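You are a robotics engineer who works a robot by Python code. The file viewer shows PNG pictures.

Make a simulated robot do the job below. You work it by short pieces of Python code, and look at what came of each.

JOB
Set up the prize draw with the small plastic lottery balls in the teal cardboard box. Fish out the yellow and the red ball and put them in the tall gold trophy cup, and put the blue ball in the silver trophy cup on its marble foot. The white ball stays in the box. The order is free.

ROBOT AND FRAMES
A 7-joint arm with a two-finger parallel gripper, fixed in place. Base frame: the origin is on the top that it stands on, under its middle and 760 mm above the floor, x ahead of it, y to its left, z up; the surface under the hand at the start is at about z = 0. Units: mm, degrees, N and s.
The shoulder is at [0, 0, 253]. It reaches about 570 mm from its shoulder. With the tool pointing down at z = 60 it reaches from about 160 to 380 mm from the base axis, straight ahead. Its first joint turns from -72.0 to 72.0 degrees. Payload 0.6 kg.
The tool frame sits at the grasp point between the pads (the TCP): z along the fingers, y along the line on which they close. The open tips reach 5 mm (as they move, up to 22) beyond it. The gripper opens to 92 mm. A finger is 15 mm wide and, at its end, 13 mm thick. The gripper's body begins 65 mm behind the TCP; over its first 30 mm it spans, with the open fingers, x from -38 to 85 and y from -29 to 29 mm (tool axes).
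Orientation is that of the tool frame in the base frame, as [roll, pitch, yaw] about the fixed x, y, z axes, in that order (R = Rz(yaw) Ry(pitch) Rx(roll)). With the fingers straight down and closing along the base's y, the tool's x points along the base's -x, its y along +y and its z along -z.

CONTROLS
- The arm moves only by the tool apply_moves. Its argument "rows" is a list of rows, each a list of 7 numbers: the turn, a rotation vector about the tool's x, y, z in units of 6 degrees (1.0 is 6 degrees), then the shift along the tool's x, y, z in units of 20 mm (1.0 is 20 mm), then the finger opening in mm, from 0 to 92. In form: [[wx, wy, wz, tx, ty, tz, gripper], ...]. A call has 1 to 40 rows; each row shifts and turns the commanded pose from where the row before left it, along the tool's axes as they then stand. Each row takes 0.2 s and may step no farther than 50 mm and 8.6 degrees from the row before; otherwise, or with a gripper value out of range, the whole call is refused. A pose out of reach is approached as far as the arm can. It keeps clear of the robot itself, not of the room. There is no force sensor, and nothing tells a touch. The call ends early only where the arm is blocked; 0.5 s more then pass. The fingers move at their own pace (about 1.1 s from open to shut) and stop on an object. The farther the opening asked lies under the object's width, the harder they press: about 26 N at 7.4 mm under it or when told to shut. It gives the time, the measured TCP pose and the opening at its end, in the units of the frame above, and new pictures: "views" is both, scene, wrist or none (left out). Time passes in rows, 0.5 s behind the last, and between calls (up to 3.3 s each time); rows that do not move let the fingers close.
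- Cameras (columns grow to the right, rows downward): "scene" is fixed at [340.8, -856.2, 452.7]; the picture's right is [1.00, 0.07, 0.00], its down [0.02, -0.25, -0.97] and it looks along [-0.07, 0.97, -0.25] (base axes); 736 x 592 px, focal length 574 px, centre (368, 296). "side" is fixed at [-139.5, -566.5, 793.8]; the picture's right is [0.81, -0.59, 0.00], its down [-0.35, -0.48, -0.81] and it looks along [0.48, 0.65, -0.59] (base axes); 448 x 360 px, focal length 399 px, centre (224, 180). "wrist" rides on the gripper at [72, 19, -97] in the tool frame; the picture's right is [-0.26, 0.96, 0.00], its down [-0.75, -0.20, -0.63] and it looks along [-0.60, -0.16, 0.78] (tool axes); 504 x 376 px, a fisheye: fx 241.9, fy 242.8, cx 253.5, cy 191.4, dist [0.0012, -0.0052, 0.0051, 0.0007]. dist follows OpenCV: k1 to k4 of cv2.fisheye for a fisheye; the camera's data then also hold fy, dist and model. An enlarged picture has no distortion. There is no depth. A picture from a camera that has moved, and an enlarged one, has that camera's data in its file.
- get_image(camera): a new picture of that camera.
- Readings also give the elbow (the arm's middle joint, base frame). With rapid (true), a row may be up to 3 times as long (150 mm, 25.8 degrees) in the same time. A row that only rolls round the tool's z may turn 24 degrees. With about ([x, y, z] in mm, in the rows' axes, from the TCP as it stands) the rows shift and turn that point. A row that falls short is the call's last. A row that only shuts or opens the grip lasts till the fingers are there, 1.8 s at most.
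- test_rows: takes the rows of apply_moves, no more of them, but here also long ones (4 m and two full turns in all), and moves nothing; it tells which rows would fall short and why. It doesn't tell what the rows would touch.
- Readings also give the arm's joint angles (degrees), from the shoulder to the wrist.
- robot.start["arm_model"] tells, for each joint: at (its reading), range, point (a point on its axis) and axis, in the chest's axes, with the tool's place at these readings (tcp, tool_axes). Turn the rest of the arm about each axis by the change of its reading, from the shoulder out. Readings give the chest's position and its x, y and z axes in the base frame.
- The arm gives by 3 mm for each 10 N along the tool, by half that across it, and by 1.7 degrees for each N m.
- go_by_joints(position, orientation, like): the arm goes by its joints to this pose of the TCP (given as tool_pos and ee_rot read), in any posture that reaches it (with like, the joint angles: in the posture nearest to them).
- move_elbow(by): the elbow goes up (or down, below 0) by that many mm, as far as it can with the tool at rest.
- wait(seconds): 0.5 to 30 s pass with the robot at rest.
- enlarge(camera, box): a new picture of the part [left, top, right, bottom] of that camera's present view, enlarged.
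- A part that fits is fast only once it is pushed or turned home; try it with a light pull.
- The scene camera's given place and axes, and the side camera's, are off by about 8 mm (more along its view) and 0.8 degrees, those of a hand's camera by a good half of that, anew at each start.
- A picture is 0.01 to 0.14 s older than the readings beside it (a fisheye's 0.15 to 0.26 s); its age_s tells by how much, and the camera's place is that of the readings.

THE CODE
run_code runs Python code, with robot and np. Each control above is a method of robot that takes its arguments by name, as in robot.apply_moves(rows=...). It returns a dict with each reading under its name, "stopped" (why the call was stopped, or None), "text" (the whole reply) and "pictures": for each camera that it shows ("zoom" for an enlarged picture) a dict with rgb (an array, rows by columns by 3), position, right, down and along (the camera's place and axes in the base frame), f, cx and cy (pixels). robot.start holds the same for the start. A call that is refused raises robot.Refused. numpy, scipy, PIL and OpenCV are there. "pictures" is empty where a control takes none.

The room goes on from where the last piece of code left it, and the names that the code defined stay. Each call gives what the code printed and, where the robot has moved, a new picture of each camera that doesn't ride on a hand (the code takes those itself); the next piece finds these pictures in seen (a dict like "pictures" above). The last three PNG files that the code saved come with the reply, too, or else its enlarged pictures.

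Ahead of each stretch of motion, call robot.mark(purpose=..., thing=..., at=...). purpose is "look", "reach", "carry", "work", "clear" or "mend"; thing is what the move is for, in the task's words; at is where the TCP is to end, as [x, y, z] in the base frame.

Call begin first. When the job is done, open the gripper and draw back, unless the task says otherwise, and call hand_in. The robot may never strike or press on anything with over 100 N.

Request:
begin()

```text
The code runs in /workdir/runs/start0.
time_s: 0.0
tool_pos: [235.4, 9.5, 308.3]
ee_rot: [180.0, 0.1, -180.0]
finger_gap: 92.3
joint angles: [-2.8, 9.8, -0.6, 69.6, 0.6, 100.6, 1.7]
elbow: [52.7, 0.2, 436.4]
chest position: [-0.2, -0.5, 254.6]
chest axes: [[1.0, 0.0, 0.0], [0.0, 1.0, 0.0], [0.0, 0.0, 1.0]]
at 0 s; pictures: scene, side
```

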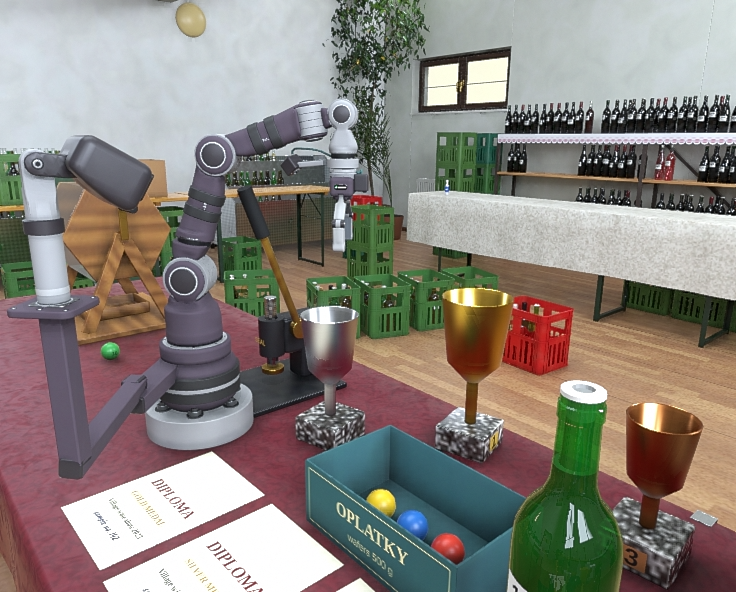

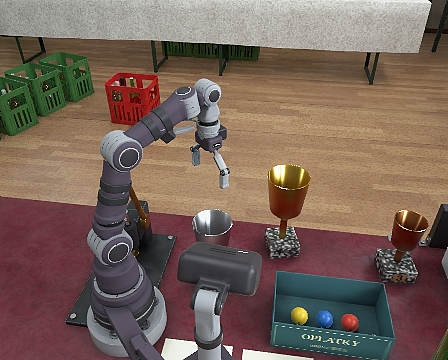

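```python
print(robot.start.keys())
print(robot.start['arm_model'])
print(robot.start['text'])
from PIL import Image
w=robot.get_image(camera='wrist')
print(w['text'])
p=w['pictures']['wrist']; print({k:v for k,v in p.items() if k!='rgb'})
Image.fromarray(p['rgb']).resize((1008,752),Image.LANCZOS).save('w0.png')
z=robot.enlarge(camera='scene',box=[280,400,560,592]); Image.fromarray(z['pictures']['zoom']['rgb']).save('z1.png'); print({k:v for k,v in z['pictures']['zoom'].items() if k!='rgb'})
z=robot.enlarge(camera='side',box=[255,250,405,360]); Image.fromarray(z['pictures']['zoom']['rgb']).save('z2.png'); print({k:v for k,v in z['pictures']['zoom'].items() if k!='rgb'})
```

```text
dict_keys(['stopped', 'text', 'time_s', 'tool_pos', 'ee_rot', 'finger_gap', 'joint angles', 'elbow', 'chest position', 'chest axes', 'pictures', 'arm_model'])
{'at': [-2.85, 9.77, -0.6, 69.63, 0.58, 100.56, 1.69], 'range': [[-69.0, 69.0], [-84.0, 118.0], [-147.0, 147.0], [2.0, 147.0], [-84.0, 84.0], [-115.0, 115.0], [-172.0, 172.0]], 'point': [[0.0, 0.0, -103.0], [0.0, 0.0, 0.0], [9.7, 0.5, 56.2], [54.5, 2.5, 183.4], [190.7, 7.9, 231.9], [237.0, 9.3, 240.6], [237.0, 9.3, 182.6]], 'axis': [[0.0, 0.0, -1.0], [-0.0497, 0.9988, 0.0], [0.1696, 0.0084, 0.9855], [-0.0393, 0.9992, -0.0018], [0.1839, 0.0055, -0.9829], [-0.0293, 0.9996, 0.0001], [0.0006, 0.0001, -1.0]], 'slides': [False, False, False, False, False, False, False], 'tcp': [237.1, 9.3, 56.6], 'tool_axes': [[-1.0, 0.0002, -0.0006], [0.0002, 1.0, 0.0001], [0.0006, 0.0001, -1.0]]}
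time_s: 0.0
tool_pos: [235.4, 9.5, 308.3]
ee_rot: [180.0, 0.1, -180.0]
finger_gap: 92.3
joint angles: [-2.8, 9.8, -0.6, 69.6, 0.6, 100.6, 1.7]
elbow: [52.7, 0.2, 436.4]
chest position: [-0.2, -0.5, 254.6]
chest axes: [[1.0, 0.0, 0.0], [0.0, 1.0, 0.0], [0.0, 0.0, 1.0]]
taken
{'position': array([166.2,  29. , 406.2]), 'right': array([2.614e-01, 9.652e-01, 8.000e-04]), 'down': array([ 0.7533, -0.2045,  0.6251]), 'along': array([ 0.6036, -0.1628, -0.7805]), 'f': 241.9, 'cx': 253.5, 'cy': 191.4, 'fy': 242.8, 'dist': array([ 0.0012, -0.0052,  0.0051,  0.0007]), 'model': 'fisheye', 'age_s': 0.216}
{'position': array([ 340.8, -856.2,  452.7]), 'right': array([0.9973, 0.0731, 0.    ]), 'down': array([ 0.0182, -0.2481, -0.9686]), 'along': array([-0.0708,  0.966 , -0.2488]), 'f': 1510.1, 'cx': 231.3, 'cy': -186.1, 'age_s': 0.086}
{'position': array([-139.5, -566.5,  793.8]), 'right': array([ 0.8088, -0.5881,  0.    ]), 'down': array([-0.3461, -0.476 , -0.8085]), 'along': array([ 0.4755,  0.6539, -0.5885]), 'f': 1191.7, 'cx': -92.6, 'cy': -177.6, 'age_s': 0.089}
at 0 s; pictures: w0.png, z1.png, z2.png
```

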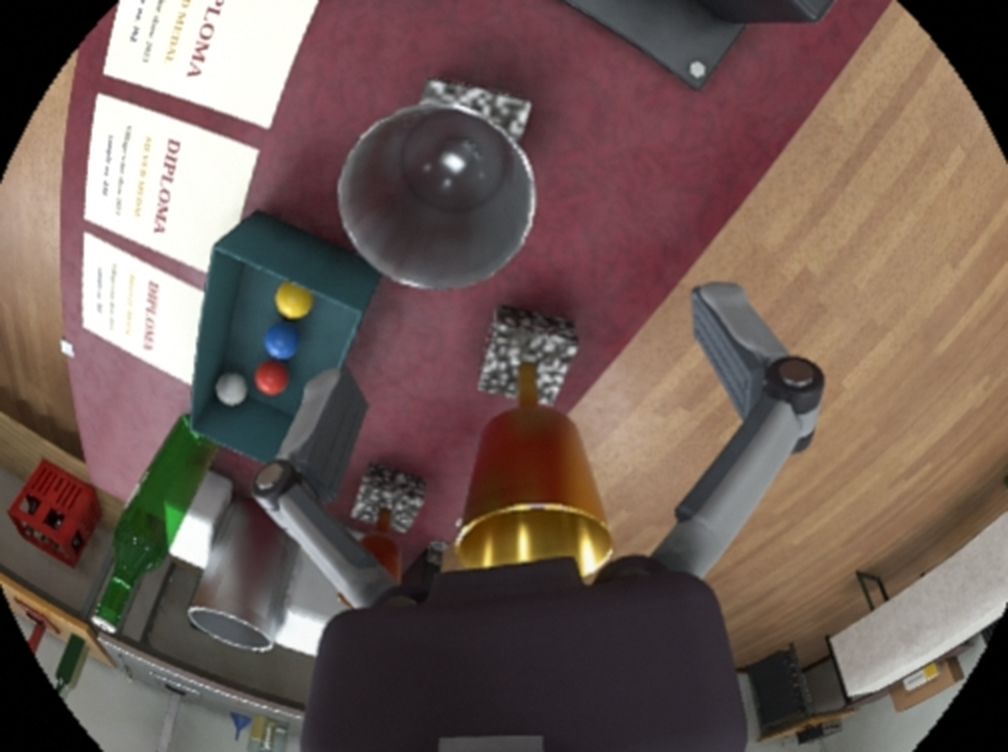

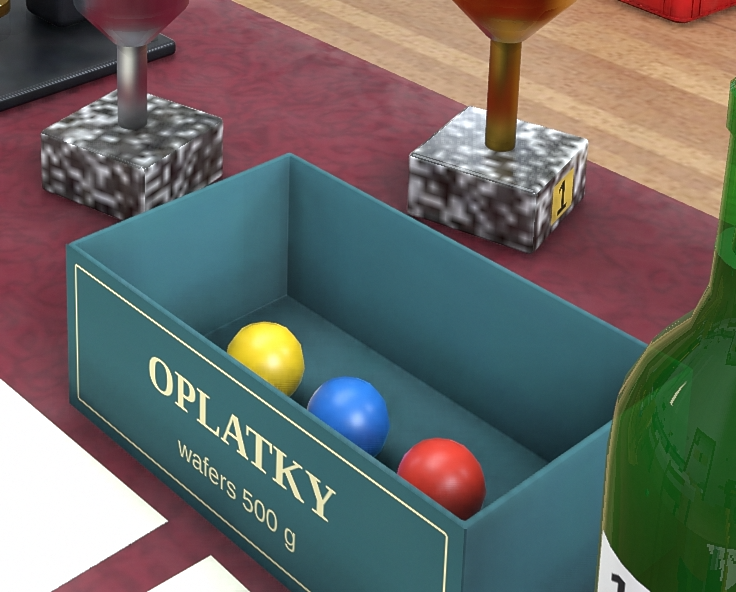

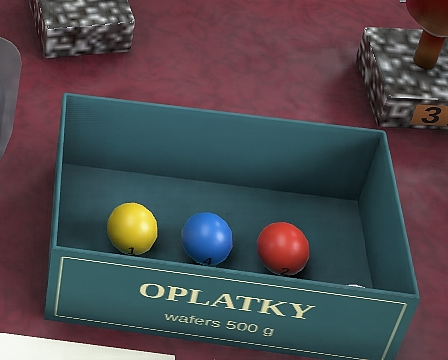

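```python
import cv2
from scipy.spatial.transform import Rotation as Rot
def ray(p,u,v):
    x=(u-p['cx'])/p['f']; y=(v-p['cy'])/p.get('fy',p['f'])
    if p.get('model')=='fisheye':
        td=np.hypot(x,y); t=td; k=p['dist']
        for i in range(20):
            t=td/(1+k[0]*t**2+k[1]*t**4+k[2]*t**6+k[3]*t**8)
        s=np.sin(t)/max(td,1e-9)
        d=x*s*np.array(p['right'])+y*s*np.array(p['down'])+np.cos(t)*np.array(p['along'])
    else:
        d=x*np.array(p['right'])+y*np.array(p['down'])+np.array(p['along'])
    return np.array(p['position'],float), d/np.linalg.norm(d)
def proj(p,X):
    d=np.array(X,float)-p['position']
    c=np.array([d@p['right'],d@p['down'],d@p['along']])
    if p.get('model')=='fisheye':
        r=np.hypot(c[0],c[1]); t=np.arctan2(r,c[2]); k=p['dist']
        td=t*(1+k[0]*t**2+k[1]*t**4+k[2]*t**6+k[3]*t**8)
        return np.array([p['cx']+p['f']*td*c[0]/r, p['cy']+p['fy']*td*c[1]/r])
    return np.array([p['cx']+p['f']*c[0]/c[2], p['cy']+p.get('fy',p['f'])*c[1]/c[2]])
def tri(rays):
    A=np.zeros((3,3));b=np.zeros(3)
    for o,d in rays:
        M=np.eye(3)-np.outer(d,d);A+=M;b+=M@o
    X=np.linalg.solve(A,b)
    return X,[round(float(np.linalg.norm(np.cross(X-o,d))),1) for o,d in rays]
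def onz(r,z):
    o,d=r; return o+d*(z-o[2])/d[2]
np.set_printoptions(precision=1,suppress=True)
W0=p
def zoom(cam,box,name):
    z=robot.enlarge(camera=cam,box=box)['pictures']['zoom']
    Image.fromarray(z['rgb']).save(name); return z
Z1=zoom('scene',[280,400,560,592],'tmp.png')
Z2=zoom('side',[255,250,405,360],'tmp.png')
Z3=zoom('scene',[280,270,530,470],'z3.png')
Z4=zoom('side',[170,150,330,278],'z4.png')
Z5=zoom('wrist',[70,90,210,245],'z5.png')
print({k:v for k,v in Z5.items() if k!='rgb'}, Z5['rgb'].shape)
```

```text
{'position': array([166.2,  29. , 406.2]), 'right': array([0.3, 1. , 0. ]), 'down': array([ 0.8, -0.2,  0.6]), 'along': array([ 0.6, -0.2, -0.8]), 'f': 593.8, 'cx': 611.6, 'cy': 336.4, 'age_s': 0.216} (504, 504, 3)
at 0 s; pictures: z3.png, z4.png, z5.png
```

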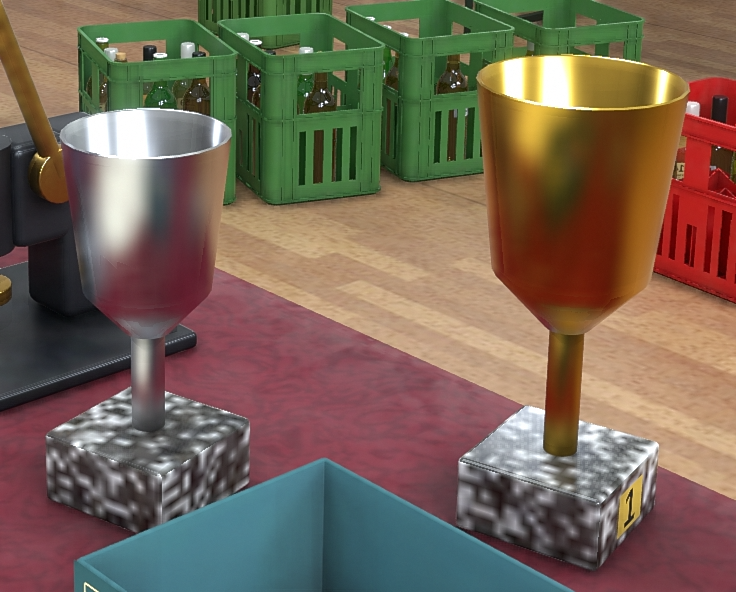

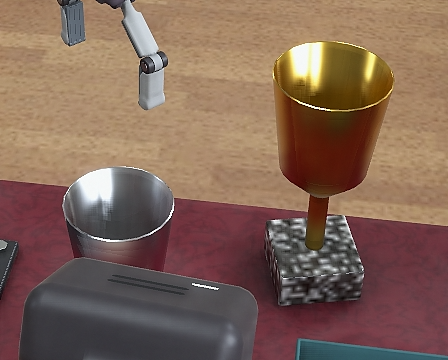

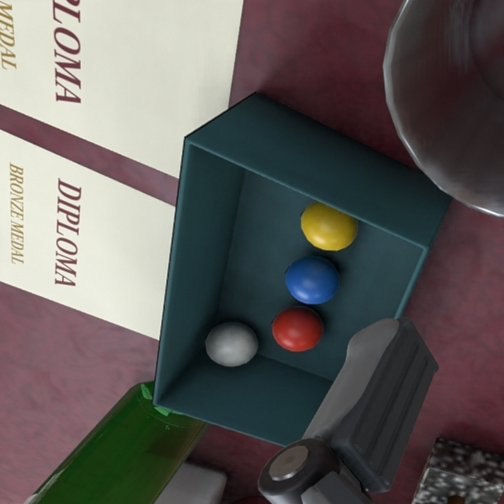

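```python
pts={
'yellow':[(Z1,266,360),(Z2,132.5,228),(Z5,329,225)],
'blue':[(Z1,348.5,417),(Z2,207,238),(Z5,313,279.5)],
'red':[(Z1,441.5,480),(Z2,283.5,248),(Z5,298,328.5)],
'boxA(near-left top)':[(Z1,68,246),(Z2,52,246),(Z5,185,138)],
'boxB(far-left top)':[(Z1,290,154),(Z2,64,94),(Z5,429,249)],
'boxC(near-right top)':[(Z1,465,524),(Z2,418,296),(Z5,154,405)],
'boxA bottom':[(Z1,70,404),(Z2,46,319),(Z5,255,92)],
'gold':[(Z3,583,82),(Z4,333.5,76),(W0,534/2,551/2)],
'silver':[(Z3,146,133),(Z4,119,204),(W0,437/2,195/2)],
'goldstem':[(Z3,560,449),(Z4,314,246),(W0,527/2,368/2)],
}
P={}
for k,v in pts.items():
    X,e=tri([ray(*a) for a in v]); P[k]=X; print(k,X,e, 'fixed only',tri([ray(*a) for a in v[:2]]))
print('white',onz(ray(Z5,231.5,344),P['red'][2]))
print('D',onz(ray(Z2,385,131),P['boxC(near-right top)'][2]))
for k,(z,r) in {'yellow':(Z1,39.5),'blue':(Z1,41),'red':(Z1,43.5)}.items():
    print(k,2*r*((P[k]-z['position'])@z['along'])/z['f'])
print('gold d',212*((P['gold']-Z3['position'])@Z3['along'])/Z3['f'])
print('silver d',172*((P['silver']-Z3['position'])@Z3['along'])/Z3['f'])
for k,(u,v) in {'goldbase':(583,333)}.items():
    o,d=ray(Z3,566,333); print(o+d*(P['gold'][1]-o[1])/d[1])
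    o,d=ray(Z3,572,276); print(o+d*(P['gold'][1]-o[1])/d[1])
    o,d=ray(Z3,148,333); print(o+d*(P['silver'][1]-o[1])/d[1])
    o,d=ray(Z3,148,290); print(o+d*(P['silver'][1]-o[1])/d[1])
S=seen['scene'] if 'seen' in dir() and 'scene' in seen else robot.start['pictures']['scene']
SD=robot.start['pictures']['side']
print('bottle top',tri([ray(S,583,392),ray(W0,104/2,623/2)]))
print('bronze',tri([ray(S,664,419),ray(SD,410,220)]))
print('cam',tri([ray(S,110,172),ray(SD,220,268)]))
```

```text
yellow [ 313.2 -224.3   20.9] [2.2, 4.2, 2.8] fixed only (array([ 312.4, -229.3,   26.3]), [1.6, 1.6])
blue [ 352.3 -262.8   19.9] [2.1, 4.3, 2.8] fixed only (array([ 351.3, -267.5,   25.4]), [1.7, 1.7])
red [ 391.6 -302.    19.9] [2.2, 4.2, 2.8] fixed only (array([ 390.2, -306.4,   25.6]), [1.8, 1.8])
boxA(near-left top) [ 221.4 -231.    82.8] [2.8, 4.4, 2.4] fixed only (array([ 221.5, -234.9,   86.8]), [2.8, 2.8])
boxB(far-left top) [ 320.8 -133.2   81.9] [2.3, 3.6, 2.4] fixed only (array([ 319.6, -138.9,   86.7]), [1.0, 1.0])
boxC(near-right top) [ 392.1 -400.2   80.9] [2.8, 3.8, 1.6] fixed only (array([ 391.2, -402.2,   84. ]), [2.9, 2.9])
boxA bottom [ 221.  -232.6   -1.4] [3.4, 4.9, 2.9] fixed only (array([ 220.7, -238.4,    5. ]), [2.6, 2.6])
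gold [442.6 -27.7 237.5] [2.8, 2.2, 3.0] fixed only (array([441.4, -32.2, 240.8]), [0.9, 0.9])
silver [220.4 -18.9 203.4] [3.0, 5.8, 5.4] fixed only (array([221.4, -28.2, 208.7]), [0.7, 0.7])
goldstem [441.3 -27.2  37.2] [2.2, 4.0, 2.8] fixed only (array([439.1, -34.6,  42.9]), [0.0, 0.0])
white [ 389.1 -362.5   19.9]
D [ 494.9 -303.    80.9]
yellow 37.65779479515935
blue 36.928774236518855
red 36.83814110750858
gold d 106.12390326643711
silver d 89.42679376209755
[440.1 -27.7 105.5]
[441.8 -27.7 137.1]
[219.7 -18.9  94.9]
[220.1 -18.9 119.5]
bottle top (array([ 455.8, -496.4,  296.8]), [0.8, 0.8])
bronze (array([ 623.9, -256.3,  166.4]), [1.9, 1.9])
cam (array([  46.9, -302.5,  429.9]), [0.8, 0.8])
at 0 s; pictures: none, as the robot has not moved
```

```python
G1=zoom('scene',[255,90,405,260],'g1.png')
G2=zoom('side',[150,75,270,195],'g2.png')
G3=zoom('wrist',[110,110,450,376],'g3.png')
print(G1['rgb'].shape,G2['rgb'].shape)
for g in (G1,G2):
    print([proj(g,X) for X in ([235.4,9.5,308.3],[235.4,9.5,373.3],[166.2,29,406.2],[235.4,9.5,492.3],[235.4,55.5,308.3],[235.4,-36.5,308.3])])
```

```text
(592, 736, 3) (360, 448, 3)
[array([405.2, 542.7]), array([403.4, 393.5]), array([251.3, 312.9]), array([399.9, 105.5]), array([417. , 526.4]), array([392. , 560.7])]
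[array([215.4, 298.8]), array([213. , 219.6]), array([104.4, 195.9]), array([207.9,  53.2]), array([180. , 269.2]), array([253.5, 330.5])]
at 0 s; pictures: g1.png, g2.png, g3.png
```

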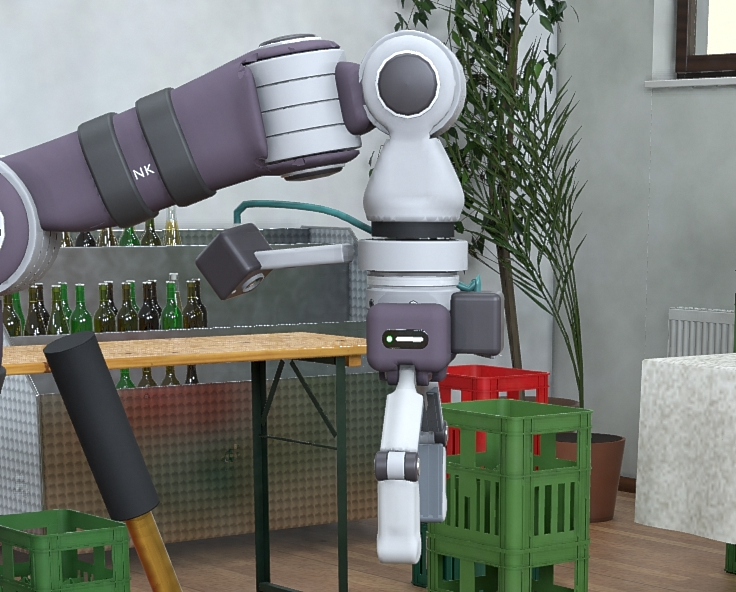

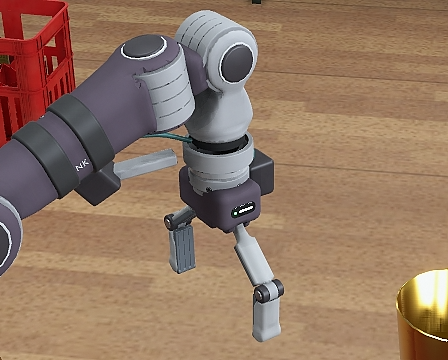

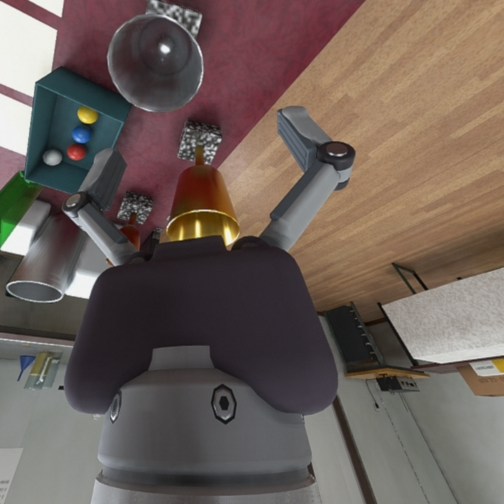

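```python
from scipy.optimize import least_squares
AM=robot.start['arm_model']
q0=np.array(AM['at']); AX=[np.array(a)/np.linalg.norm(a) for a in AM['axis']]; PT=[np.array(a) for a in AM['point']]
RNG=np.array(AM['range']); SH=np.array([0,0,253.])
R0=np.array(AM['tool_axes']).T; T0=np.array(AM['tcp'])
def fk(q,full=False):
    R=np.eye(3);t=np.zeros(3);pts=[]
    for i in range(7):
        pts.append(R@PT[i]+t+SH)
        Ri=Rot.from_rotvec(AX[i]*np.radians(q[i]-q0[i])).as_matrix()
        t=R@(PT[i]-Ri@PT[i])+t; R=R@Ri
    if full: return R@T0+t+SH,R@R0,pts
    return R@T0+t+SH,R@R0
def ik(pos,R,qi,w3=0.02):
    def f(q):
        p_,R_=fk(q)
        return np.r_[p_-pos,Rot.from_matrix(R_.T@R).as_rotvec()*300,w3*q[2]]
    s=least_squares(f,np.clip(qi,RNG[:,0]+.1,RNG[:,1]-.1),bounds=(RNG[:,0],RNG[:,1]))
    return s.x,np.linalg.norm(s.fun[:6])
def ori(head,tilt,roll=0):
    # lean toward heading; camera (+x) outward/up; roll about tool z
    h=np.radians(head);t=np.radians(tilt)
    r=np.array([np.cos(h),np.sin(h),0]);u=np.array([0,0,1.])
    z=r*np.sin(t)-u*np.cos(t); x=r*np.cos(t)+u*np.sin(t); y=np.cross(z,x)
    return np.c_[x,y,z]@Rot.from_euler('z',roll,degrees=True).as_matrix()
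qi=np.array([36,70,0,40,0,60,-165.])
for k,ts in {'yellow':[5,10,15,20],'blue':[20,25,30,35],'red':[40,44,48,52]}.items():
    for t in ts:
        for head,roll in [(-44.7,0),(-44.7,5),(-38,12)]:
            R=ori(head,t,roll); pos=P[k]-10*R[:,2]
            q,e=ik(pos,R,qi); print(k,t,head,roll,pos,q,round(e,2),'ytilt',round(np.degrees(np.arcsin(R[2,1])),1))
for t in [25,30,35,40]:
  for z in (200,220,280):
    R=ori(-4,t,15); pos=np.array([442.6,-27.7,z])-10*R[:,2]
    q,e=ik(pos,R,np.array([4,50,0,30,0,70,-165.])); print('gold',t,z,q,round(e,2))
```

```text
yellow 5 -44.7 0 [ 312.5 -223.7   30.8] [  35.    74.8   -0.    42.5    1.6   57.8 -171.7] 0.0 ytilt 0.0
yellow 5 -44.7 5 [ 312.5 -223.7   30.8] [  35.    74.8   -0.    42.5    1.6   57.8 -166.7] 0.0 ytilt -0.4
yellow 5 -38 12 [ 312.5 -223.7   30.8] [  35.5   74.6   -0.    42.8    0.4   57.6 -165.8] 0.0 ytilt -1.0
yellow 10 -44.7 0 [ 311.9 -223.    30.7] [  34.4   67.7   -0.    57.9    2.5   44.5 -171.6] 0.0 ytilt 0.0
yellow 10 -44.7 5 [ 311.9 -223.    30.7] [  34.4   67.7   -0.    57.9    2.5   44.5 -166.6] 0.0 ytilt -0.9
yellow 10 -38 12 [ 311.8 -223.2   30.7] [  35.3   67.5   -0.    58.3    0.6   44.2 -165.8] 0.0 ytilt -2.1
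yellow 15 -44.7 0 [ 311.3 -222.5   30.5] [  33.8   63.1   -0.    69.     3.3   33.1 -171.3] 0.0 ytilt -0.0
yellow 15 -44.7 5 [ 311.3 -222.5   30.5] [  33.8   63.1   -0.    69.     3.3   33.1 -166.3] 0.0 ytilt -1.3
yellow 15 -38 12 [ 311.1 -222.7   30.5] [  35.1   62.8   -0.    69.5    0.9   32.7 -165.7] 0.0 ytilt -3.1
yellow 20 -44.7 0 [ 310.7 -221.9   30.3] [  33.1   59.9   -0.    78.     4.3   22.5 -170.7] 0.0 ytilt 0.0
yellow 20 -44.7 5 [ 310.7 -221.9   30.3] [  33.1   59.9   -0.    78.     4.3   22.5 -165.7] 0.0 ytilt -1.7
yellow 20 -38 12 [ 310.5 -222.2   30.3] [  34.9   59.6   -0.    78.6    1.1   21.9 -165.6] 0.0 ytilt -4.1
blue 20 -44.7 0 [ 349.9 -260.4   29.2] [  34.5   81.5   -1.7   32.6    2.6   46.2 -172. ] 0.0 ytilt 0.0
blue 20 -44.7 5 [ 349.9 -260.4   29.2] [  34.7   81.5   -0.    32.4    4.9   46.2 -169.1] 0.0 ytilt -1.7
blue 20 -38 12 [ 349.6 -260.7   29.2] [  36.4   80.8   -0.    33.9    0.8   45.3 -167. ] 0.0 ytilt -4.1
blue 25 -44.7 0 [ 349.3 -259.9   28.9] [  33.9   73.9   -1.2   50.3    3.9   31.1 -172. ] 0.0 ytilt -0.0
blue 25 -44.7 5 [ 349.3 -259.9   28.9] [  34.2   73.9   -0.    50.3    5.1   31.  -168.2] 0.0 ytilt -2.1
blue 25 -38 12 [ 349.  -260.2   28.9] [  36.3   73.5   -0.    51.3    0.8   30.3 -166.9] 0.0 ytilt -5.0
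blue 30 -44.7 0 [ 348.7 -259.3   28.5] [  33.5   70.1   -0.4   61.3    5.4   19.  -172. ] 0.0 ytilt 0.0
blue 30 -44.7 5 [ 348.7 -259.3   28.5] [  33.7   70.1   -0.    61.3    5.8   19.  -167.3] 0.0 ytilt -2.5
blue 30 -38 12 [ 348.4 -259.8   28.5] [  36.2   69.6   -0.    62.2    0.9   18.1 -166.8] 0.0 ytilt -6.0
blue 35 -44.7 0 [ 348.2 -258.8   28. ] [  33.1   68.    -0.    69.4    6.7    8.1 -171.4] 0.0 ytilt 0.0
blue 35 -44.7 5 [ 348.2 -258.8   28. ] [  33.1   68.    -0.    69.4    6.7    8.1 -166.4] 0.0 ytilt -2.9
blue 35 -38 12 [ 347.8 -259.3   28. ] [  36.1   67.5   -0.    70.4    1.1    7.1 -166.6] 0.0 ytilt -6.8
red 40 -44.7 0 [ 387.  -297.5   27.5] [  34.    90.3   -3.    25.1    5.1   25.2 -172. ] 0.0 ytilt 0.0
red 40 -44.7 5 [ 387.  -297.5   27.5] [  34.4   90.5   -0.    24.6    7.3   25.1 -170.2] 0.0 ytilt -3.2
red 40 -38 12 [ 386.5 -298.1   27.5] [  37.5   88.5   -0.    28.7    0.4   22.8 -167.7] 0.0 ytilt -7.7
red 44 -44.7 0 [ 386.6 -297.1   27.1] [  33.5   85.1   -2.    39.     6.3   12.6 -172. ] 0.0 ytilt 0.0
red 44 -44.7 5 [ 386.6 -297.1   27.1] [  34.    85.1   -0.    38.9    7.6   12.4 -168.9] 0.0 ytilt -3.5
red 44 -38 12 [ 386.1 -297.8   27.1] [  37.5   84.    -0.    41.1    0.4   10.9 -167.7] 0.0 ytilt -8.3
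red 48 -44.7 0 [ 386.3 -296.8   26.6] [  33.3   83.2   -1.1   46.4    7.6    3.  -172. ] 0.0 ytilt 0.0
red 48 -44.7 5 [ 386.3 -296.8   26.6] [  33.7   83.2   -0.    46.4    8.2    2.9 -168. ] 0.0 ytilt -3.7
red 48 -38 12 [ 385.7 -297.5   26.6] [  37.4   82.3   -0.    48.3    0.4    1.4 -167.6] 0.0 ytilt -8.9
red 52 -44.7 0 [ 386.  -296.5   26. ] [  33.3   82.7   -0.1   51.4    9.    -5.4 -172. ] 0.0 ytilt -0.0
red 52 -44.7 5 [ 386.  -296.5   26. ] [  33.3   82.7   -0.    51.3    9.    -5.4 -167.1] 0.0 ytilt -3.9
red 52 -38 12 [ 385.4 -297.2   26. ] [  37.4   81.8   -0.    53.2    0.4   -7.  -167.6] 0.0 ytilt -9.4
gold 25 200 [   3.4   60.5   -0.    21.4    0.9   73.1 -165.3] 0.0
gold 25 220 [   3.5   61.7   -0.2   13.6    0.    79.2 -164.6] 5.13
gold 25 280 [   3.5   53.8   -0.2   13.6    0.    84.9 -164.6] 27.14
gold 30 200 [   3.4   47.4   -0.    48.5    0.5   54.1 -164.9] 0.0
gold 30 220 [   3.4   48.3   -0.    40.9    0.6   60.8 -165. ] 0.0
gold 30 280 [   3.4   53.8   -0.3   13.6    0.    81.3 -164.6] 12.72
gold 35 200 [   3.4   41.2   -0.    62.2    0.5   41.6 -164.8] 0.0
gold 35 220 [   3.4   40.6   -0.    57.2    0.5   47.2 -164.9] 0.0
gold 35 280 [   3.3   48.1   -0.    25.2    1.3   71.6 -165.7] 0.0
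gold 40 200 [   3.3   36.9   -0.    72.7    0.5   30.3 -164.7] 0.0
gold 40 220 [   3.3   35.7   -0.    68.8    0.5   35.5 -164.8] 0.0
gold 40 280 [   3.3   36.4   -0.    49.6    0.7   54.1 -165.1] 0.0
at 0 s; pictures: none, as the robot has not moved
```

```python
from scipy.interpolate import CubicSpline, PchipInterpolator
from scipy.spatial.transform import Slerp, RotationSpline
ST=dict(robot.start)
def cur():
    return np.array(ST['tool_pos'],float),Rot.from_euler('xyz',ST['ee_rot'],degrees=True).as_matrix()
def to_rows(poses,p,R):
    rows=[]
    for pn,Rn,g in poses:
        t=R.T@(pn-p)/20; w=Rot.from_matrix(R.T@Rn).as_rotvec(degrees=True)/6
        rows.append([*map(float,w),*map(float,t),float(g)]); p,R=pn,Rn
    return rows
def sample(fun,vmax=35,wmax=7.5,ease=0.2,nmin=2):
    # fun(s)->(pos,R,grip), s in 0..1; even pace with soft start and end
    s=np.linspace(0,1,301); ps=[fun(x) for x in s]
    c=[0]
    for a,b in zip(ps[:-1],ps[1:]):
        c.append(c[-1]+max(np.linalg.norm(a[0]-b[0])/vmax,np.degrees(Rot.from_matrix(a[1].T@b[1]).magnitude())/wmax,1e-9))
    c=np.array(c); n=max(nmin,int(np.ceil(c[-1]/(1-ease))))
    tt=np.linspace(0,1,1001); v=np.minimum(1,np.minimum(tt,1-tt)/ease+0.05); d=np.cumsum(v); d=(d-d[0])/(d[-1]-d[0])
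    return [fun(float(np.interp(np.interp(k/n,tt,d)*c[-1],c,s))) for k in range(1,n+1)]
def bez(cp,s):
    cp=[np.array(c,float) for c in cp]
    while len(cp)>1: cp=[(1-s)*a+s*b for a,b in zip(cp[:-1],cp[1:])]
    return cp[0]
def sm(s,a=0,b=1):
    x=np.clip((s-a)/(b-a),0,1); return x*x*(3-2*x)
def lin(s,a=0,b=1): return float(np.clip((s-a)/(b-a),0,1))
def slerp(Ra,Rb,s): return Ra@Rot.from_rotvec(s*Rot.from_matrix(Ra.T@Rb).as_rotvec()).as_matrix()
# rough hand model (tool frame) for clearances
def boxpts(x,y,z,n=5):
    g=np.array(np.meshgrid(np.linspace(*x,n),np.linspace(*y,n),np.linspace(*z,n))).reshape(3,-1).T; return g
def hand(g):
    yk=g/2+8; sn=(yk-15)/53; tip=22-53*(1-np.sqrt(1-sn**2)); zk=tip-42
    o=[boxpts((-18,18),(-29,29),(-97,-65)),boxpts((-38,-18),(-20,20),(-101,-72)),boxpts((60,90),(2,36),(-128,-92)),boxpts((-24,24),(-24,24),(-207,-97))]
    for sg in(-1,1):
        o.append(boxpts((-7.5,7.5),(sg*g/2,sg*(g/2+13)),(zk,tip),4))
        o.append(boxpts((-9,9),(sg*(yk-7),sg*(yk+7)),(zk-7,zk+7),3))
        for f in np.linspace(0,1,5): o.append(boxpts((-7.5,7.5),(sg*(15+f*(yk-15)-6),sg*(15+f*(yk-15)+6)),(-70+f*(zk+70),)*2,2))
    return np.vstack(o)
BOX={'A':P['boxA(near-left top)'][:2].copy(),'u':np.array([0.7105,-0.7037])}
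CUP={'gold':[P['gold'].copy(),53,43,135],'silver':[P['silver'].copy(),44.7,36,117]}
def clear(X):
    out={}
    u=BOX['u']; v=np.array([-u[1],u[0]]); d=X[:,:2]-BOX['A']; U=d@u; V=d@v
    dx=np.abs(U-120)-120; dy=np.abs(V-70)-70
    sd=np.where((dx<0)&(dy<0),np.maximum(0,-np.maximum(dx,dy)-3),np.hypot(np.maximum(dx,0),np.maximum(dy,0)))
    out['box']=np.hypot(sd,np.maximum(X[:,2]-82,0)).min(); out['floor']=X[:,2].min()-3
    for k,(c,r1,r0,z0) in CUP.items():
        r=np.hypot(X[:,0]-c[0],X[:,1]-c[1]); a=np.array([r0-1,z0]);b=np.array([r1-1,c[2]]); Q=np.c_[r,X[:,2]]
        t=np.clip((Q-a)@(b-a)/((b-a)@(b-a)),0,1); out[k]=np.linalg.norm(Q-a-t[:,None]*(b-a),axis=1).min()-1.5
    r=np.hypot(X[:,0]-456,X[:,1]+496); out['bottle']=np.hypot(np.maximum(r-40,0),np.maximum(X[:,2]-297,0)).min()
    return out
def check(poses,ball=None,gap=None):
    q=np.array(ST['joint angles'],float)
    for i,(p_,R_,g) in enumerate(poses):
        q,e=ik(p_,R_,q); X=hand(gap or g)
        if ball is not None:
            sp=np.array([[np.cos(a)*np.cos(b),np.sin(a)*np.cos(b),np.sin(b)] for a in np.linspace(0,6.28,13) for b in np.linspace(-1.57,1.57,7)])*19+ball
            X=np.vstack([X,sp])
        c=clear(X@R_.T+p_)
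        print(i,p_,round(g),q,round(e,1),{k:int(v) for k,v in c.items() if v<80})
p,R=cur()
RY=ori(-44.7,12,5); preY=P['yellow']-RY[:,2]*115
def f(s):
    return bez([p,p+[25,-110,0],preY-RY[:,2]*110,preY],s), slerp(R,RY,lin(s,0,0.92)), 92+(56-92)*sm(s,0.1,0.7)
print(Rot.from_matrix(R.T@RY).as_rotvec(degrees=True))
poses=sample(f,vmax=35,wmax=8.2,ease=0.12); check(poses)
rows=to_rows(poses,p,R); print(robot.test_rows(rows=rows)['text'])
```

```text
[  14.     5.2 -129.7]
0 [236.6   4.4 308.3] 92 [ -1.    9.4   0.   70.5  -1.4 100.1   0.1] 0.0 {}
1 [239.5  -8.8 307.7] 92 [  2.4  10.6  -0.   69.1  -4.9 100.4  -5.5] 0.0 {}
2 [243.6 -26.8 305.8] 92 [  6.8  12.5  -0.   67.3  -9.9 100.5 -12.9] 0.0 {}
3 [247.6 -44.5 302.6] 91 [ 11.1  14.5  -0.   65.5 -15.5 100.2 -19.7] 0.0 {}
4 [251.5 -61.6 298.3] 88 [ 15.1  16.7  -0.   63.8 -22.   99.5 -25.4] 0.0 {}
5 [255.4 -78.  292.7] 84 [ 19.1  19.2  -0.   61.8 -29.6  98.6 -29.7] 0.0 {'silver': 77}
6 [259.1 -93.8 286. ] 79 [ 22.9  22.2  -0.   59.3 -38.6  97.6 -32.6] 0.0 {'silver': 66}
7 [ 262.7 -108.9  278.2] 74 [ 26.3  25.8  -0.   56.1 -48.4  96.8 -34.3] 0.0 {'silver': 58}
8 [ 266.2 -123.2  269.3] 69 [ 29.4  29.9  -0.   52.1 -58.2  96.1 -35.6] 0.0 {'silver': 57}
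9 [ 269.7 -136.6  259.3] 65 [ 32.   34.5  -0.   47.6 -67.5  95.6 -37. ] 0.0 {'silver': 64}
10 [ 273.  -149.   248.3] 61 [ 34.1  39.3  -0.   42.5 -75.7  95.1 -38.9] 0.0 {'silver': 77}
11 [ 276.3 -160.5  236.2] 58 [ 35.9  44.2  -0.   37.2 -83.   94.6 -41.5] 0.0 {}
12 [ 279.5 -171.   223.2] 56 [ 29.9  44.4 -21.5  39.3 -84.   78.  -55.7] 0.0 {}
13 [ 282.7 -180.3  209.3] 56 [ 24.1  46.2 -39.3  42.5 -84.   63.8 -69.5] 0.1 {}
14 [ 285.7 -188.5  194.4] 56 [  29.6   32.3   -0.    72.4   10.5   64.8 -151.9] 0.0 {}
15 [ 288.7 -195.5  178.6] 56 [  31.2   34.5   -0.    73.7    7.3   60.7 -158.5] 0.0 {'box': 76}
16 [ 291.6 -201.1  162.1] 56 [  32.6   36.9   -0.    74.8    4.8   56.6 -165.4] 0.0 {'box': 62}
17 [ 294.8 -205.9  142.3] 56 [  33.2   40.5   -0.    74.8    3.9   52.9 -166.9] 0.0 {'box': 47}
18 [ 296.2 -207.5  133.4] 56 [  33.3   42.1   -0.    74.7    3.8   51.4 -166.8] 0.0 {'box': 41}
every row is in reach
at 0 s; pictures: scene, side
```

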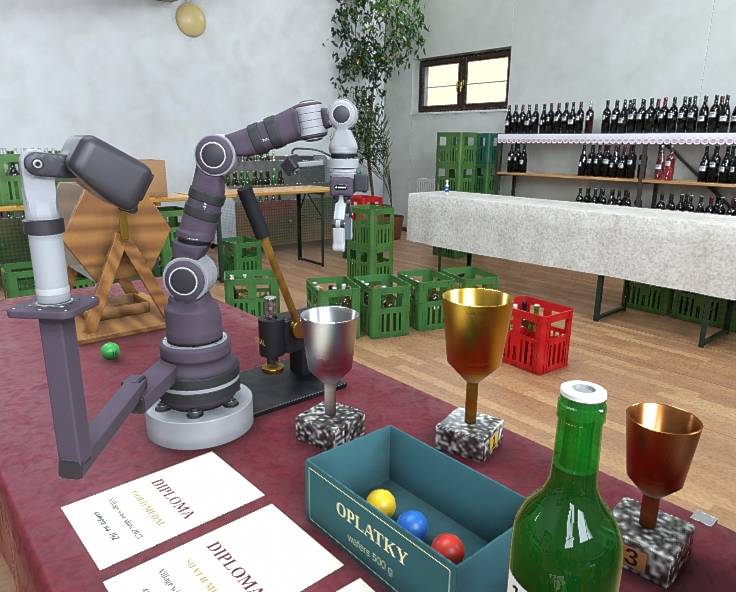

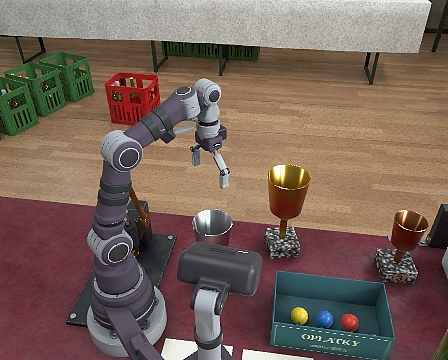

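```python
def hd(p_): return np.degrees(np.arctan2(p_[1],p_[0]))
def f(s):
    x=bez([p,p+[25,-110,0],preY-RY[:,2]*110,preY],s)
    a=lin(s,0,0.92); head=hd(x)+(-44.7-hd(preY))*sm(s,0.6,1)
    xh=180+(360-44.7-5-180)*a
    return x, ori(head,12*sm(s,0.1,0.9),head-xh), 92+(56-92)*sm(s,0.1,0.7)
poses=sample(f,vmax=35,wmax=8.2,ease=0.12); check(poses)
rows=to_rows(poses,p,R); print(robot.test_rows(rows=rows)['text'])
print(np.linalg.norm(np.array(rows)[:,:3],axis=1)*6,np.linalg.norm(np.array(rows)[:,3:6],axis=1)*20)
```

```text
0 [236.5   4.8 308.3] 92 [ -1.2   9.4  -0.   70.5   0.  100.1  -0.9] 0.0 {}
1 [239.2  -7.3 307.8] 92 [  1.7  10.3   0.   69.5   0.  100.2  -9. ] 0.0 {}
2 [243.1 -24.4 306.1] 92 [  5.7  11.9   0.   67.9   0.  100.2 -20.6] 0.0 {}
3 [246.9 -41.4 303.3] 91 [  9.5  13.5   0.   66.6   0.   99.7 -32.1] 0.0 {}
4 [250.7 -57.8 299.3] 89 [ 13.   15.1   0.   65.7   0.   98.5 -43.3] 0.0 {}
5 [254.3 -73.7 294.3] 85 [ 16.2  16.5   0.   65.3   0.   96.8 -54.1] 0.0 {}
6 [257.9 -88.9 288.3] 81 [ 19.   17.8   0.   65.4   0.   94.6 -64.6] 0.0 {'silver': 71}
7 [ 261.4 -103.5  281.2] 76 [ 21.6  19.    0.   65.8   0.   91.9 -74.9] 0.0 {'silver': 61}
8 [ 264.8 -117.3  273.2] 71 [ 23.9  20.2  -0.   66.6  -0.3  88.7 -84.5] 0.0 {'silver': 56}
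9 [ 268.1 -130.3  264.2] 67 [ 25.9  21.4  -0.   67.7  -0.   85.3 -94.4] 0.0 {'silver': 59}
10 [ 271.3 -142.5  254.2] 63 [  27.7   22.6   -0.    69.    -0.    81.6 -103.8] 0.0 {'silver': 68}
11 [ 274.4 -153.9  243.4] 59 [  29.3   24.    -0.    70.4   -0.    77.6 -112.9] 0.0 {}
12 [ 277.5 -164.4  231.7] 57 [  30.6   25.4   -0.    71.8    0.2   73.7 -122.1] 0.0 {}
13 [ 280.5 -174.   219.1] 56 [  31.5   27.1   -0.    73.1    0.9   69.7 -131.2] 0.0 {}
14 [ 283.4 -182.5  205.6] 56 [  32.2   29.1   -0.    74.2    1.7   65.8 -140.3] 0.0 {}
15 [ 286.3 -190.   191.4] 56 [  32.6   31.4   -0.    74.9    2.6   62.2 -149.1] 0.0 {}
16 [ 289.1 -196.4  176.3] 56 [  32.9   34.    -0.    75.3    3.3   58.9 -157.6] 0.0 {'box': 73}
17 [ 291.8 -201.6  160.7] 56 [  33.1   37.    -0.    75.1    3.7   56.  -165.6] 0.0 {'box': 61}
18 [ 294.9 -206.1  141.5] 56 [  33.3   40.6   -0.    74.8    3.8   52.8 -166.9] 0.0 {'box': 46}
19 [ 296.2 -207.5  133.4] 56 [  33.3   42.1   -0.    74.7    3.8   51.4 -166.8] 0.0 {'box': 41}
every row is in reach
[2.  5.2 7.6 7.7 7.7 7.7 7.7 7.7 7.7 7.7 7.7 7.7 7.7 7.7 7.7 7.7 7.7 7.6
 1.1 0. ] [ 4.8 12.4 17.7 17.6 17.3 17.  16.8 16.5 16.3 16.2 16.1 16.  16.  16.1
 16.2 16.4 16.6 16.7 19.9  8.4]
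at 0 s; pictures: scene, side
```

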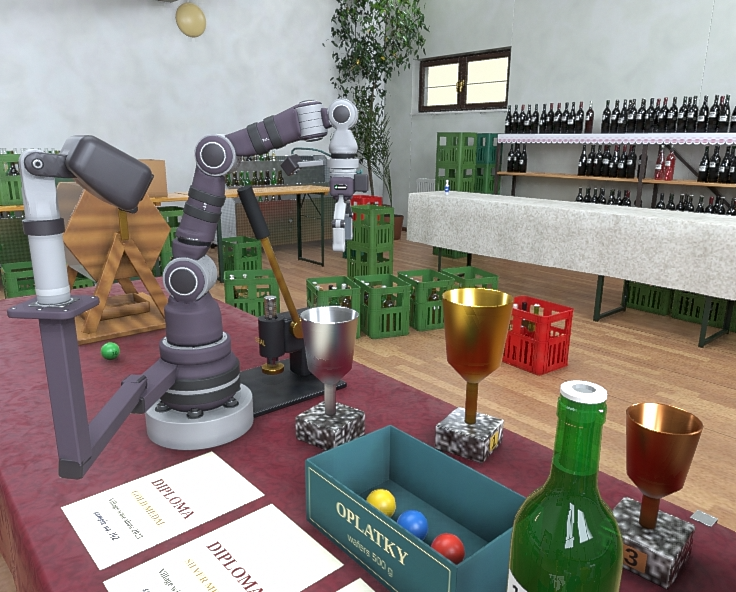

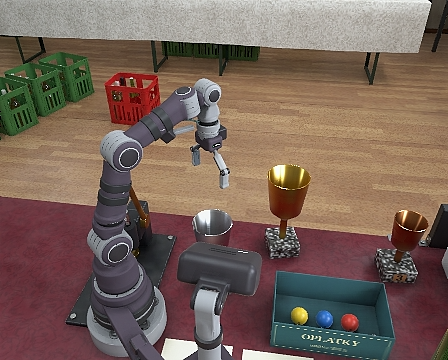

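```python
def go(rows,views=None):
    r=robot.apply_moves(rows=rows) if views is None else robot.apply_moves(rows=rows,views=views)
    ST.update(r); print(r['text']); return r
robot.mark(purpose='reach',thing='yellow ball',at=[float(x) for x in preY])
r=go(rows)
W1=robot.get_image(camera='wrist')['pictures']['wrist']
Image.fromarray(W1['rgb']).resize((1008,752),Image.LANCZOS).save('w1.png')
for k in ('yellow','blue','red'): print(k,proj(W1,P[k]))
```

```text
time_s: 4.7
tool_pos: [298.0, -207.8, 134.1]
ee_rot: [-178.7, -12.0, -49.9]
finger_gap: 56.2
joint angles: [16.4, 53.2, -49.2, 63.7, -57.2, 43.0, -125.4]
elbow: [152.1, -62.8, 353.8]
joints allow a turn about the tool's z of: [360.0, -60.0]
chest position: [-0.2, -0.5, 254.6]
chest axes: [[1.0, 0.0, 0.0], [0.0, 1.0, 0.0], [0.0, 0.0, 1.0]]
yellow [254.2 110.4]
blue [233.3  54.9]
red [212.7   2.7]
at 5 s; pictures: scene, side, w1.png
```

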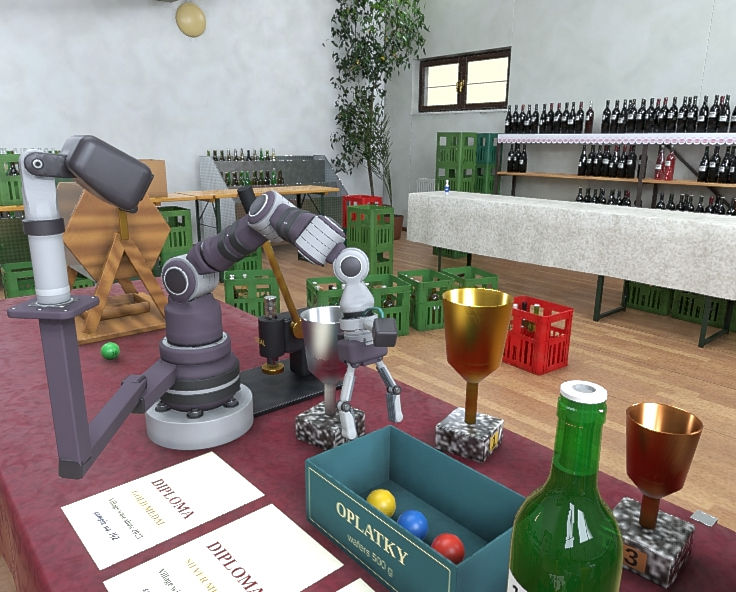

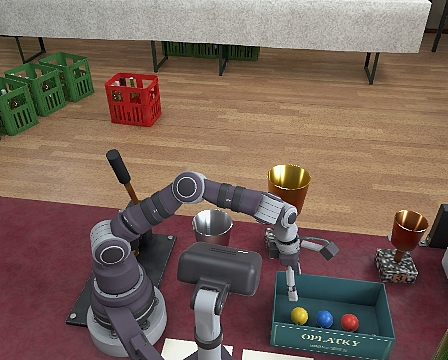

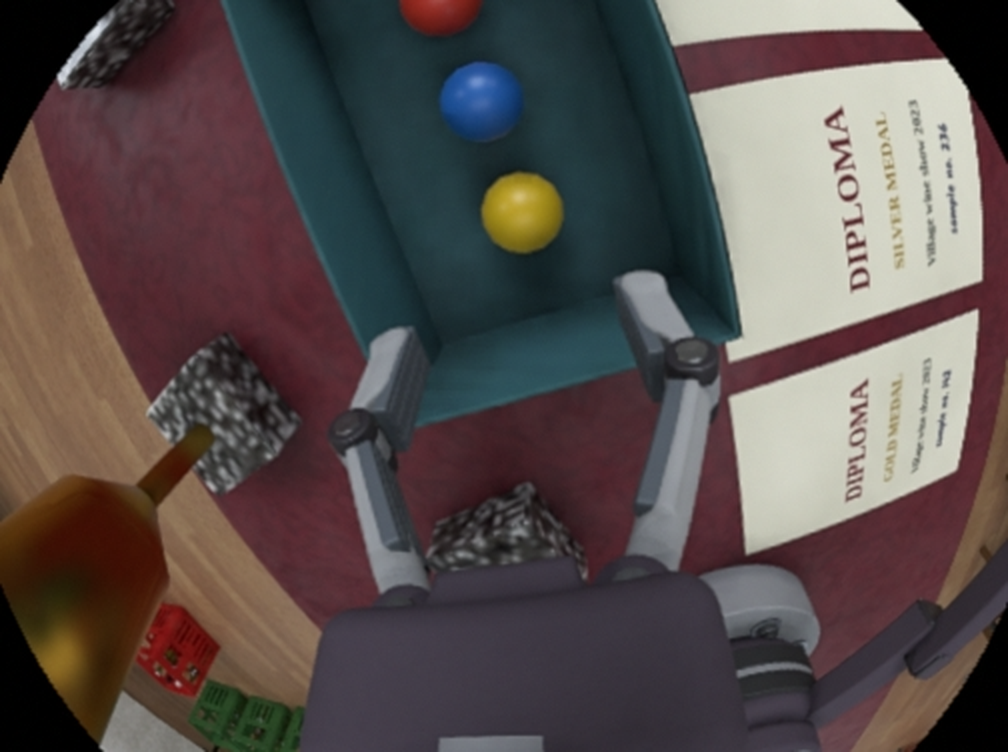

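```python
pose1=cur()
Z6=zoom('wrist',[140,0,400,260],'z6.png')
Z7=zoom('scene',[300,300,450,460],'z7.png')
Z8=zoom('side',[260,200,370,340],'z8.png')
p,R=cur()
for z in (Z6,Z7,Z8):
    print(z['f'],z['cx'],z['cy'],[proj(z,p+R@np.array(t)) for t in ([0,-34,17],[0,34,17],[0,-36,-24],[0,36,-24],[7.5,-28,17],[7.5,28,17])])
```

```text
315.1 209.9 390.5 [array([133.4, 376.3]), array([286.2, 341.4]), array([105.7, 447.2]), array([317.8, 406.6]), array([139.2, 359.7]), array([269. , 328.9])]
2125.6 342.1 -14.8 [array([442.7, 445.5]), array([279.5, 506.4]), array([431. , 328.1]), array([256.3, 386. ]), array([442.5, 454.5]), array([307.5, 505.3])]
1026.0 -10.0 -51.4 [array([172.8, 191.2]), array([164.5, 257.4]), array([167.7, 155.7]), array([158.2, 225.4]), array([181.1, 197.1]), array([174.7, 251.8])]
at 5 s; pictures: z6.png, z7.png, z8.png
```

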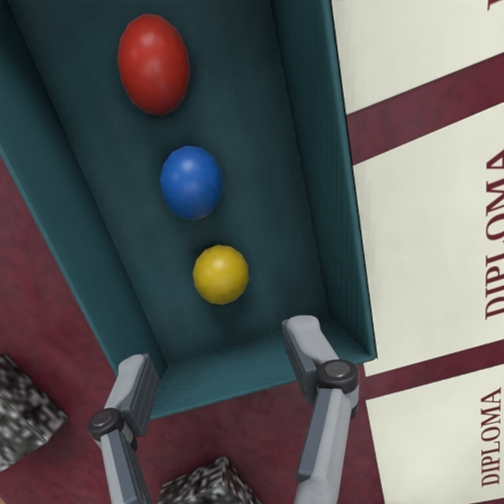

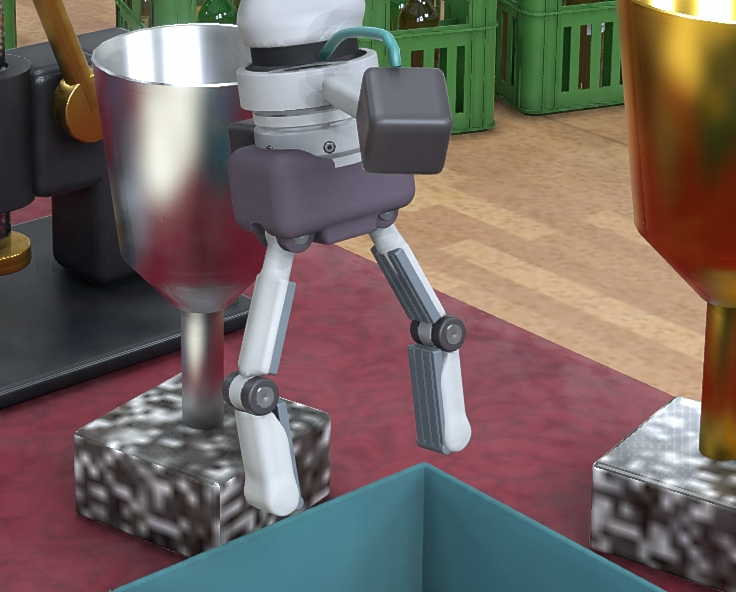

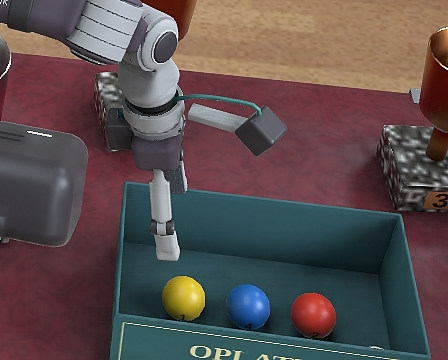

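```python
pose0=(np.array(robot.start['tool_pos'],float),Rot.from_euler('xyz',robot.start['ee_rot'],degrees=True).as_matrix())
def adj(pic,c):
    B=np.c_[pic['right'],pic['down'],pic['along']]; B2=B@Rot.from_rotvec(np.radians(c[3:])).as_matrix()
    o=dict(pic); o['position']=np.array(pic['position'])+B@c[:3]; o['right'],o['down'],o['along']=B2.T; return o
OBS=[]
cam={id(Z1):'scene',id(Z3):'scene',id(Z7):'scene',id(G1):'scene',id(Z2):'side',id(Z4):'side',id(Z8):'side',id(G2):'side',id(W0):'wrist',id(Z5):'wrist',id(W1):'wrist',id(Z6):'wrist'}
for k,v in pts.items():
    for z,u,vv in v: OBS.append((k,z,u,vv,(2.5 if z is W0 else 1.5) if k not in('gold','silver') else 4))
OBS+=[('yellow',Z6,220.5,274.5,1.5),('blue',Z6,191.5,183,1.5),('red',Z6,153.5,66,2),('boxA(near-left top)',Z6,376,357,1.5),('boxB(far-left top)',Z7,425,463,2),('goldstem',W1,203/2,435/2,2.5)]
# hand features: name, pose, sign, pic,u,v
HOBS=[('k56',pose1,-1,Z6,105.5,419.5),('k56',pose1,1,Z6,338,372),('k56',pose1,-1,Z7,454.5,333),('k56',pose1,1,Z7,265,397),
      ('k92',pose0,-1,W0,271/2,478/2),('k92',pose0,1,W0,797/2,373/2),('k92',pose0,-1,G1,375,465),('k92',pose0,-1,G2,257.5,294)]
names=list(pts.keys())
def unpack(x):
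    C={'scene':x[0:6],'side':x[6:12],'wrist':x[12:18]}; Q={k:x[18+3*i:21+3*i] for i,k in enumerate(names)}; h=x[18+3*len(names):]
    return C,Q,{'k56':np.array([h[0],h[1],h[2]]),'k92':np.array([h[0],h[3],h[4]])}
def res(x):
    C,Q,H=unpack(x); r=[]
    for k,z,u,v,s in OBS: r+=list((proj(adj(z,C[cam[id(z)]]),Q[k])-[u,v])/s)
    for k,(p_,R_),sg,z,u,v in HOBS: r+=list((proj(adj(z,C[cam[id(z)]]),p_+R_@(H[k]*[1,sg,1]))-[u,v])/(3 if cam[id(z)]!='wrist' else 1.5))
    for k,sc in (('scene',1),('side',1),('wrist',.55)): r+=list(C[k]/np.array([5,5,8,.5,.5,.5])/sc)
    r+=[Q['boxA bottom'][2]/1,(Q['yellow'][2]-Q['red'][2])/.5,(Q['yellow'][2]-Q['blue'][2])/.5,(H['k56'][0]-9.5)/1,(H['k92'][1]-H['k56'][1]-18)/.5]
    return np.array(r)
x0=np.r_[np.zeros(18),np.concatenate([P[k] for k in names]),9,36,-24,54,-37]
s=least_squares(res,x0); C,Q,H=unpack(s.x)
print(C,H); 
for k in names: print(k,Q[k],P[k])
print(s.fun)
```

```text
{'scene': array([ 0.8, -2.1,  5.2, -0.3, -0.2, -0.5]), 'side': array([-0.6,  5. , -9.5,  0.3, -0.2, -0.1]), 'wrist': array([-4.5,  2.1, -1.7, -0.2, -0.1,  0. ])} {'k56': array([  8.3,  38.5, -21.8]), 'k92': array([  8.3,  56. , -37.3])}
yellow [ 312.1 -227.4   23.3] [ 313.2 -224.3   20.9]
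blue [ 351.  -266.    23.2] [ 352.3 -262.8   19.9]
red [ 390.  -304.8   23.5] [ 391.6 -302.    19.9]
boxA(near-left top) [ 220.4 -234.6   83.5] [ 221.4 -231.    82.8]
boxB(far-left top) [ 319.1 -136.3   83.8] [ 320.8 -133.2   81.9]
boxC(near-right top) [ 390.2 -403.    84.4] [ 392.1 -400.2   80.9]
boxA bottom [ 220.2 -235.8   -0.1] [ 221.  -232.6   -1.4]
gold [439.5 -30.5 239.9] [442.6 -27.7 237.5]
silver [219.1 -21.6 203.5] [220.4 -18.9 203.4]
goldstem [438.8 -30.7  40.4] [441.3 -27.2  37.2]
[-0.1  0.2  0.1 -0.4  0.   0.3 -0.3  0.2 -0.1 -0.5 -0.3  0.7 -0.1  0.8
 -0.6 -0.6 -0.1  0.5  0.2 -0.8  0.6  1.6  0.8  0.   0.4 -0.3  0.2 -0.5
 -0.5 -1.   0.3 -0.3  0.1  0.6 -0.  -0.4  0.5 -0.2 -0.3  0.3 -0.3 -0.1
 -0.1  0.   0.2 -0.   0.2  0.  -0.3  0.3 -0.3 -0.4  0.   0.7 -0.1  0.1
  0.2 -0.6 -0.2 -0.1  0.3  0.1 -0.   0.2  0.   0.1  0.4  0.3  0.3  0.2
  0.5 -0.2 -0.6  0.3 -1.3 -0.  -0.3  0.2 -0.3 -0.4  0.5 -0.3  1.6 -0.2
 -0.9  0.3 -0.1  0.4  0.2 -0.4  0.7 -0.6 -0.3 -1.  -0.1  1.  -1.2  0.6
 -0.4 -0.1 -1.6  0.8 -0.4 -0.7 -0.2  0.1 -0.1 -0.3  0.2 -1.2 -1. ]
at 5 s; pictures: none, as the robot has not moved
```

```python
BOX['A']=Q['boxA(near-left top)'][:2].copy(); CUP['gold'][0]=Q['gold'].copy(); CUP['silver'][0]=Q['silver'].copy()
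p,R=cur()
gY=Q['yellow']-RY[:,2]*11-[0,0,0.5]
def f(s): return bez([p,p+(gY-p)*0.3,gY-RY[:,2]*45,gY],s),slerp(R,RY,s),56
poses=sample(f,vmax=26,ease=0.3); check(poses)
rows=to_rows(poses,p,R); t=robot.test_rows(rows=rows)['text']; print(t)
assert 'every row' in t
robot.mark(purpose='reach',thing='yellow ball',at=[float(x) for x in gY])
r=go(rows+[[0,0,0,0,0,0,56],[0,0,0,0,0,0,33]])
W2=robot.get_image(camera='wrist')['pictures']['wrist']
Image.fromarray(W2['rgb']).resize((1008,752),Image.LANCZOS).save('w2.png')
Z9=zoom('side',[260,230,380,345],'z9.png')
```

```text
0 [ 298.9 -209.2  126.5] 56 [  33.5   43.9   -0.    73.7    3.4   50.5 -166.5] 0.0 {'box': 34}
1 [ 301.2 -212.9  106.8] 56 [  33.8   47.8   -0.    72.8    3.1   47.5 -166.6] 0.0 {'box': 24}
2 [ 303.8 -217.3   83.8] 56 [  34.2   52.7   -0.    70.9    2.9   44.5 -166.7] 0.0 {'box': 24, 'floor': 61}
3 [ 306.6 -221.4   60.8] 56 [  34.5   58.2   -0.    67.8    2.8   42.2 -166.9] 0.0 {'box': 23, 'floor': 38}
4 [ 309.4 -224.6   41.1] 56 [  34.7   63.2   -0.    64.1    2.7   40.8 -167. ] 0.0 {'box': 21, 'floor': 18}
5 [ 310.5 -225.8   33.6] 56 [  34.7   65.3   -0.    62.4    2.7   40.4 -167. ] 0.0 {'box': 13, 'floor': 11}
every row is in reach
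time_s: 7.5
tool_pos: [310.7, -226.4, 35.2]
ee_rot: [-179.1, -11.8, -49.9]
finger_gap: 37.7
joint angles: [22.8, 73.8, -43.1, 52.0, -48.0, 33.5, -126.6]
elbow: [167.0, -85.7, 289.3]
joints allow a turn about the tool's z of: [360.0, -90.0]
chest position: [-0.2, -0.5, 254.6]
chest axes: [[1.0, 0.0, 0.0], [0.0, 1.0, 0.0], [0.0, 0.0, 1.0]]
at 8 s; pictures: scene, side, w2.png, z9.png
```

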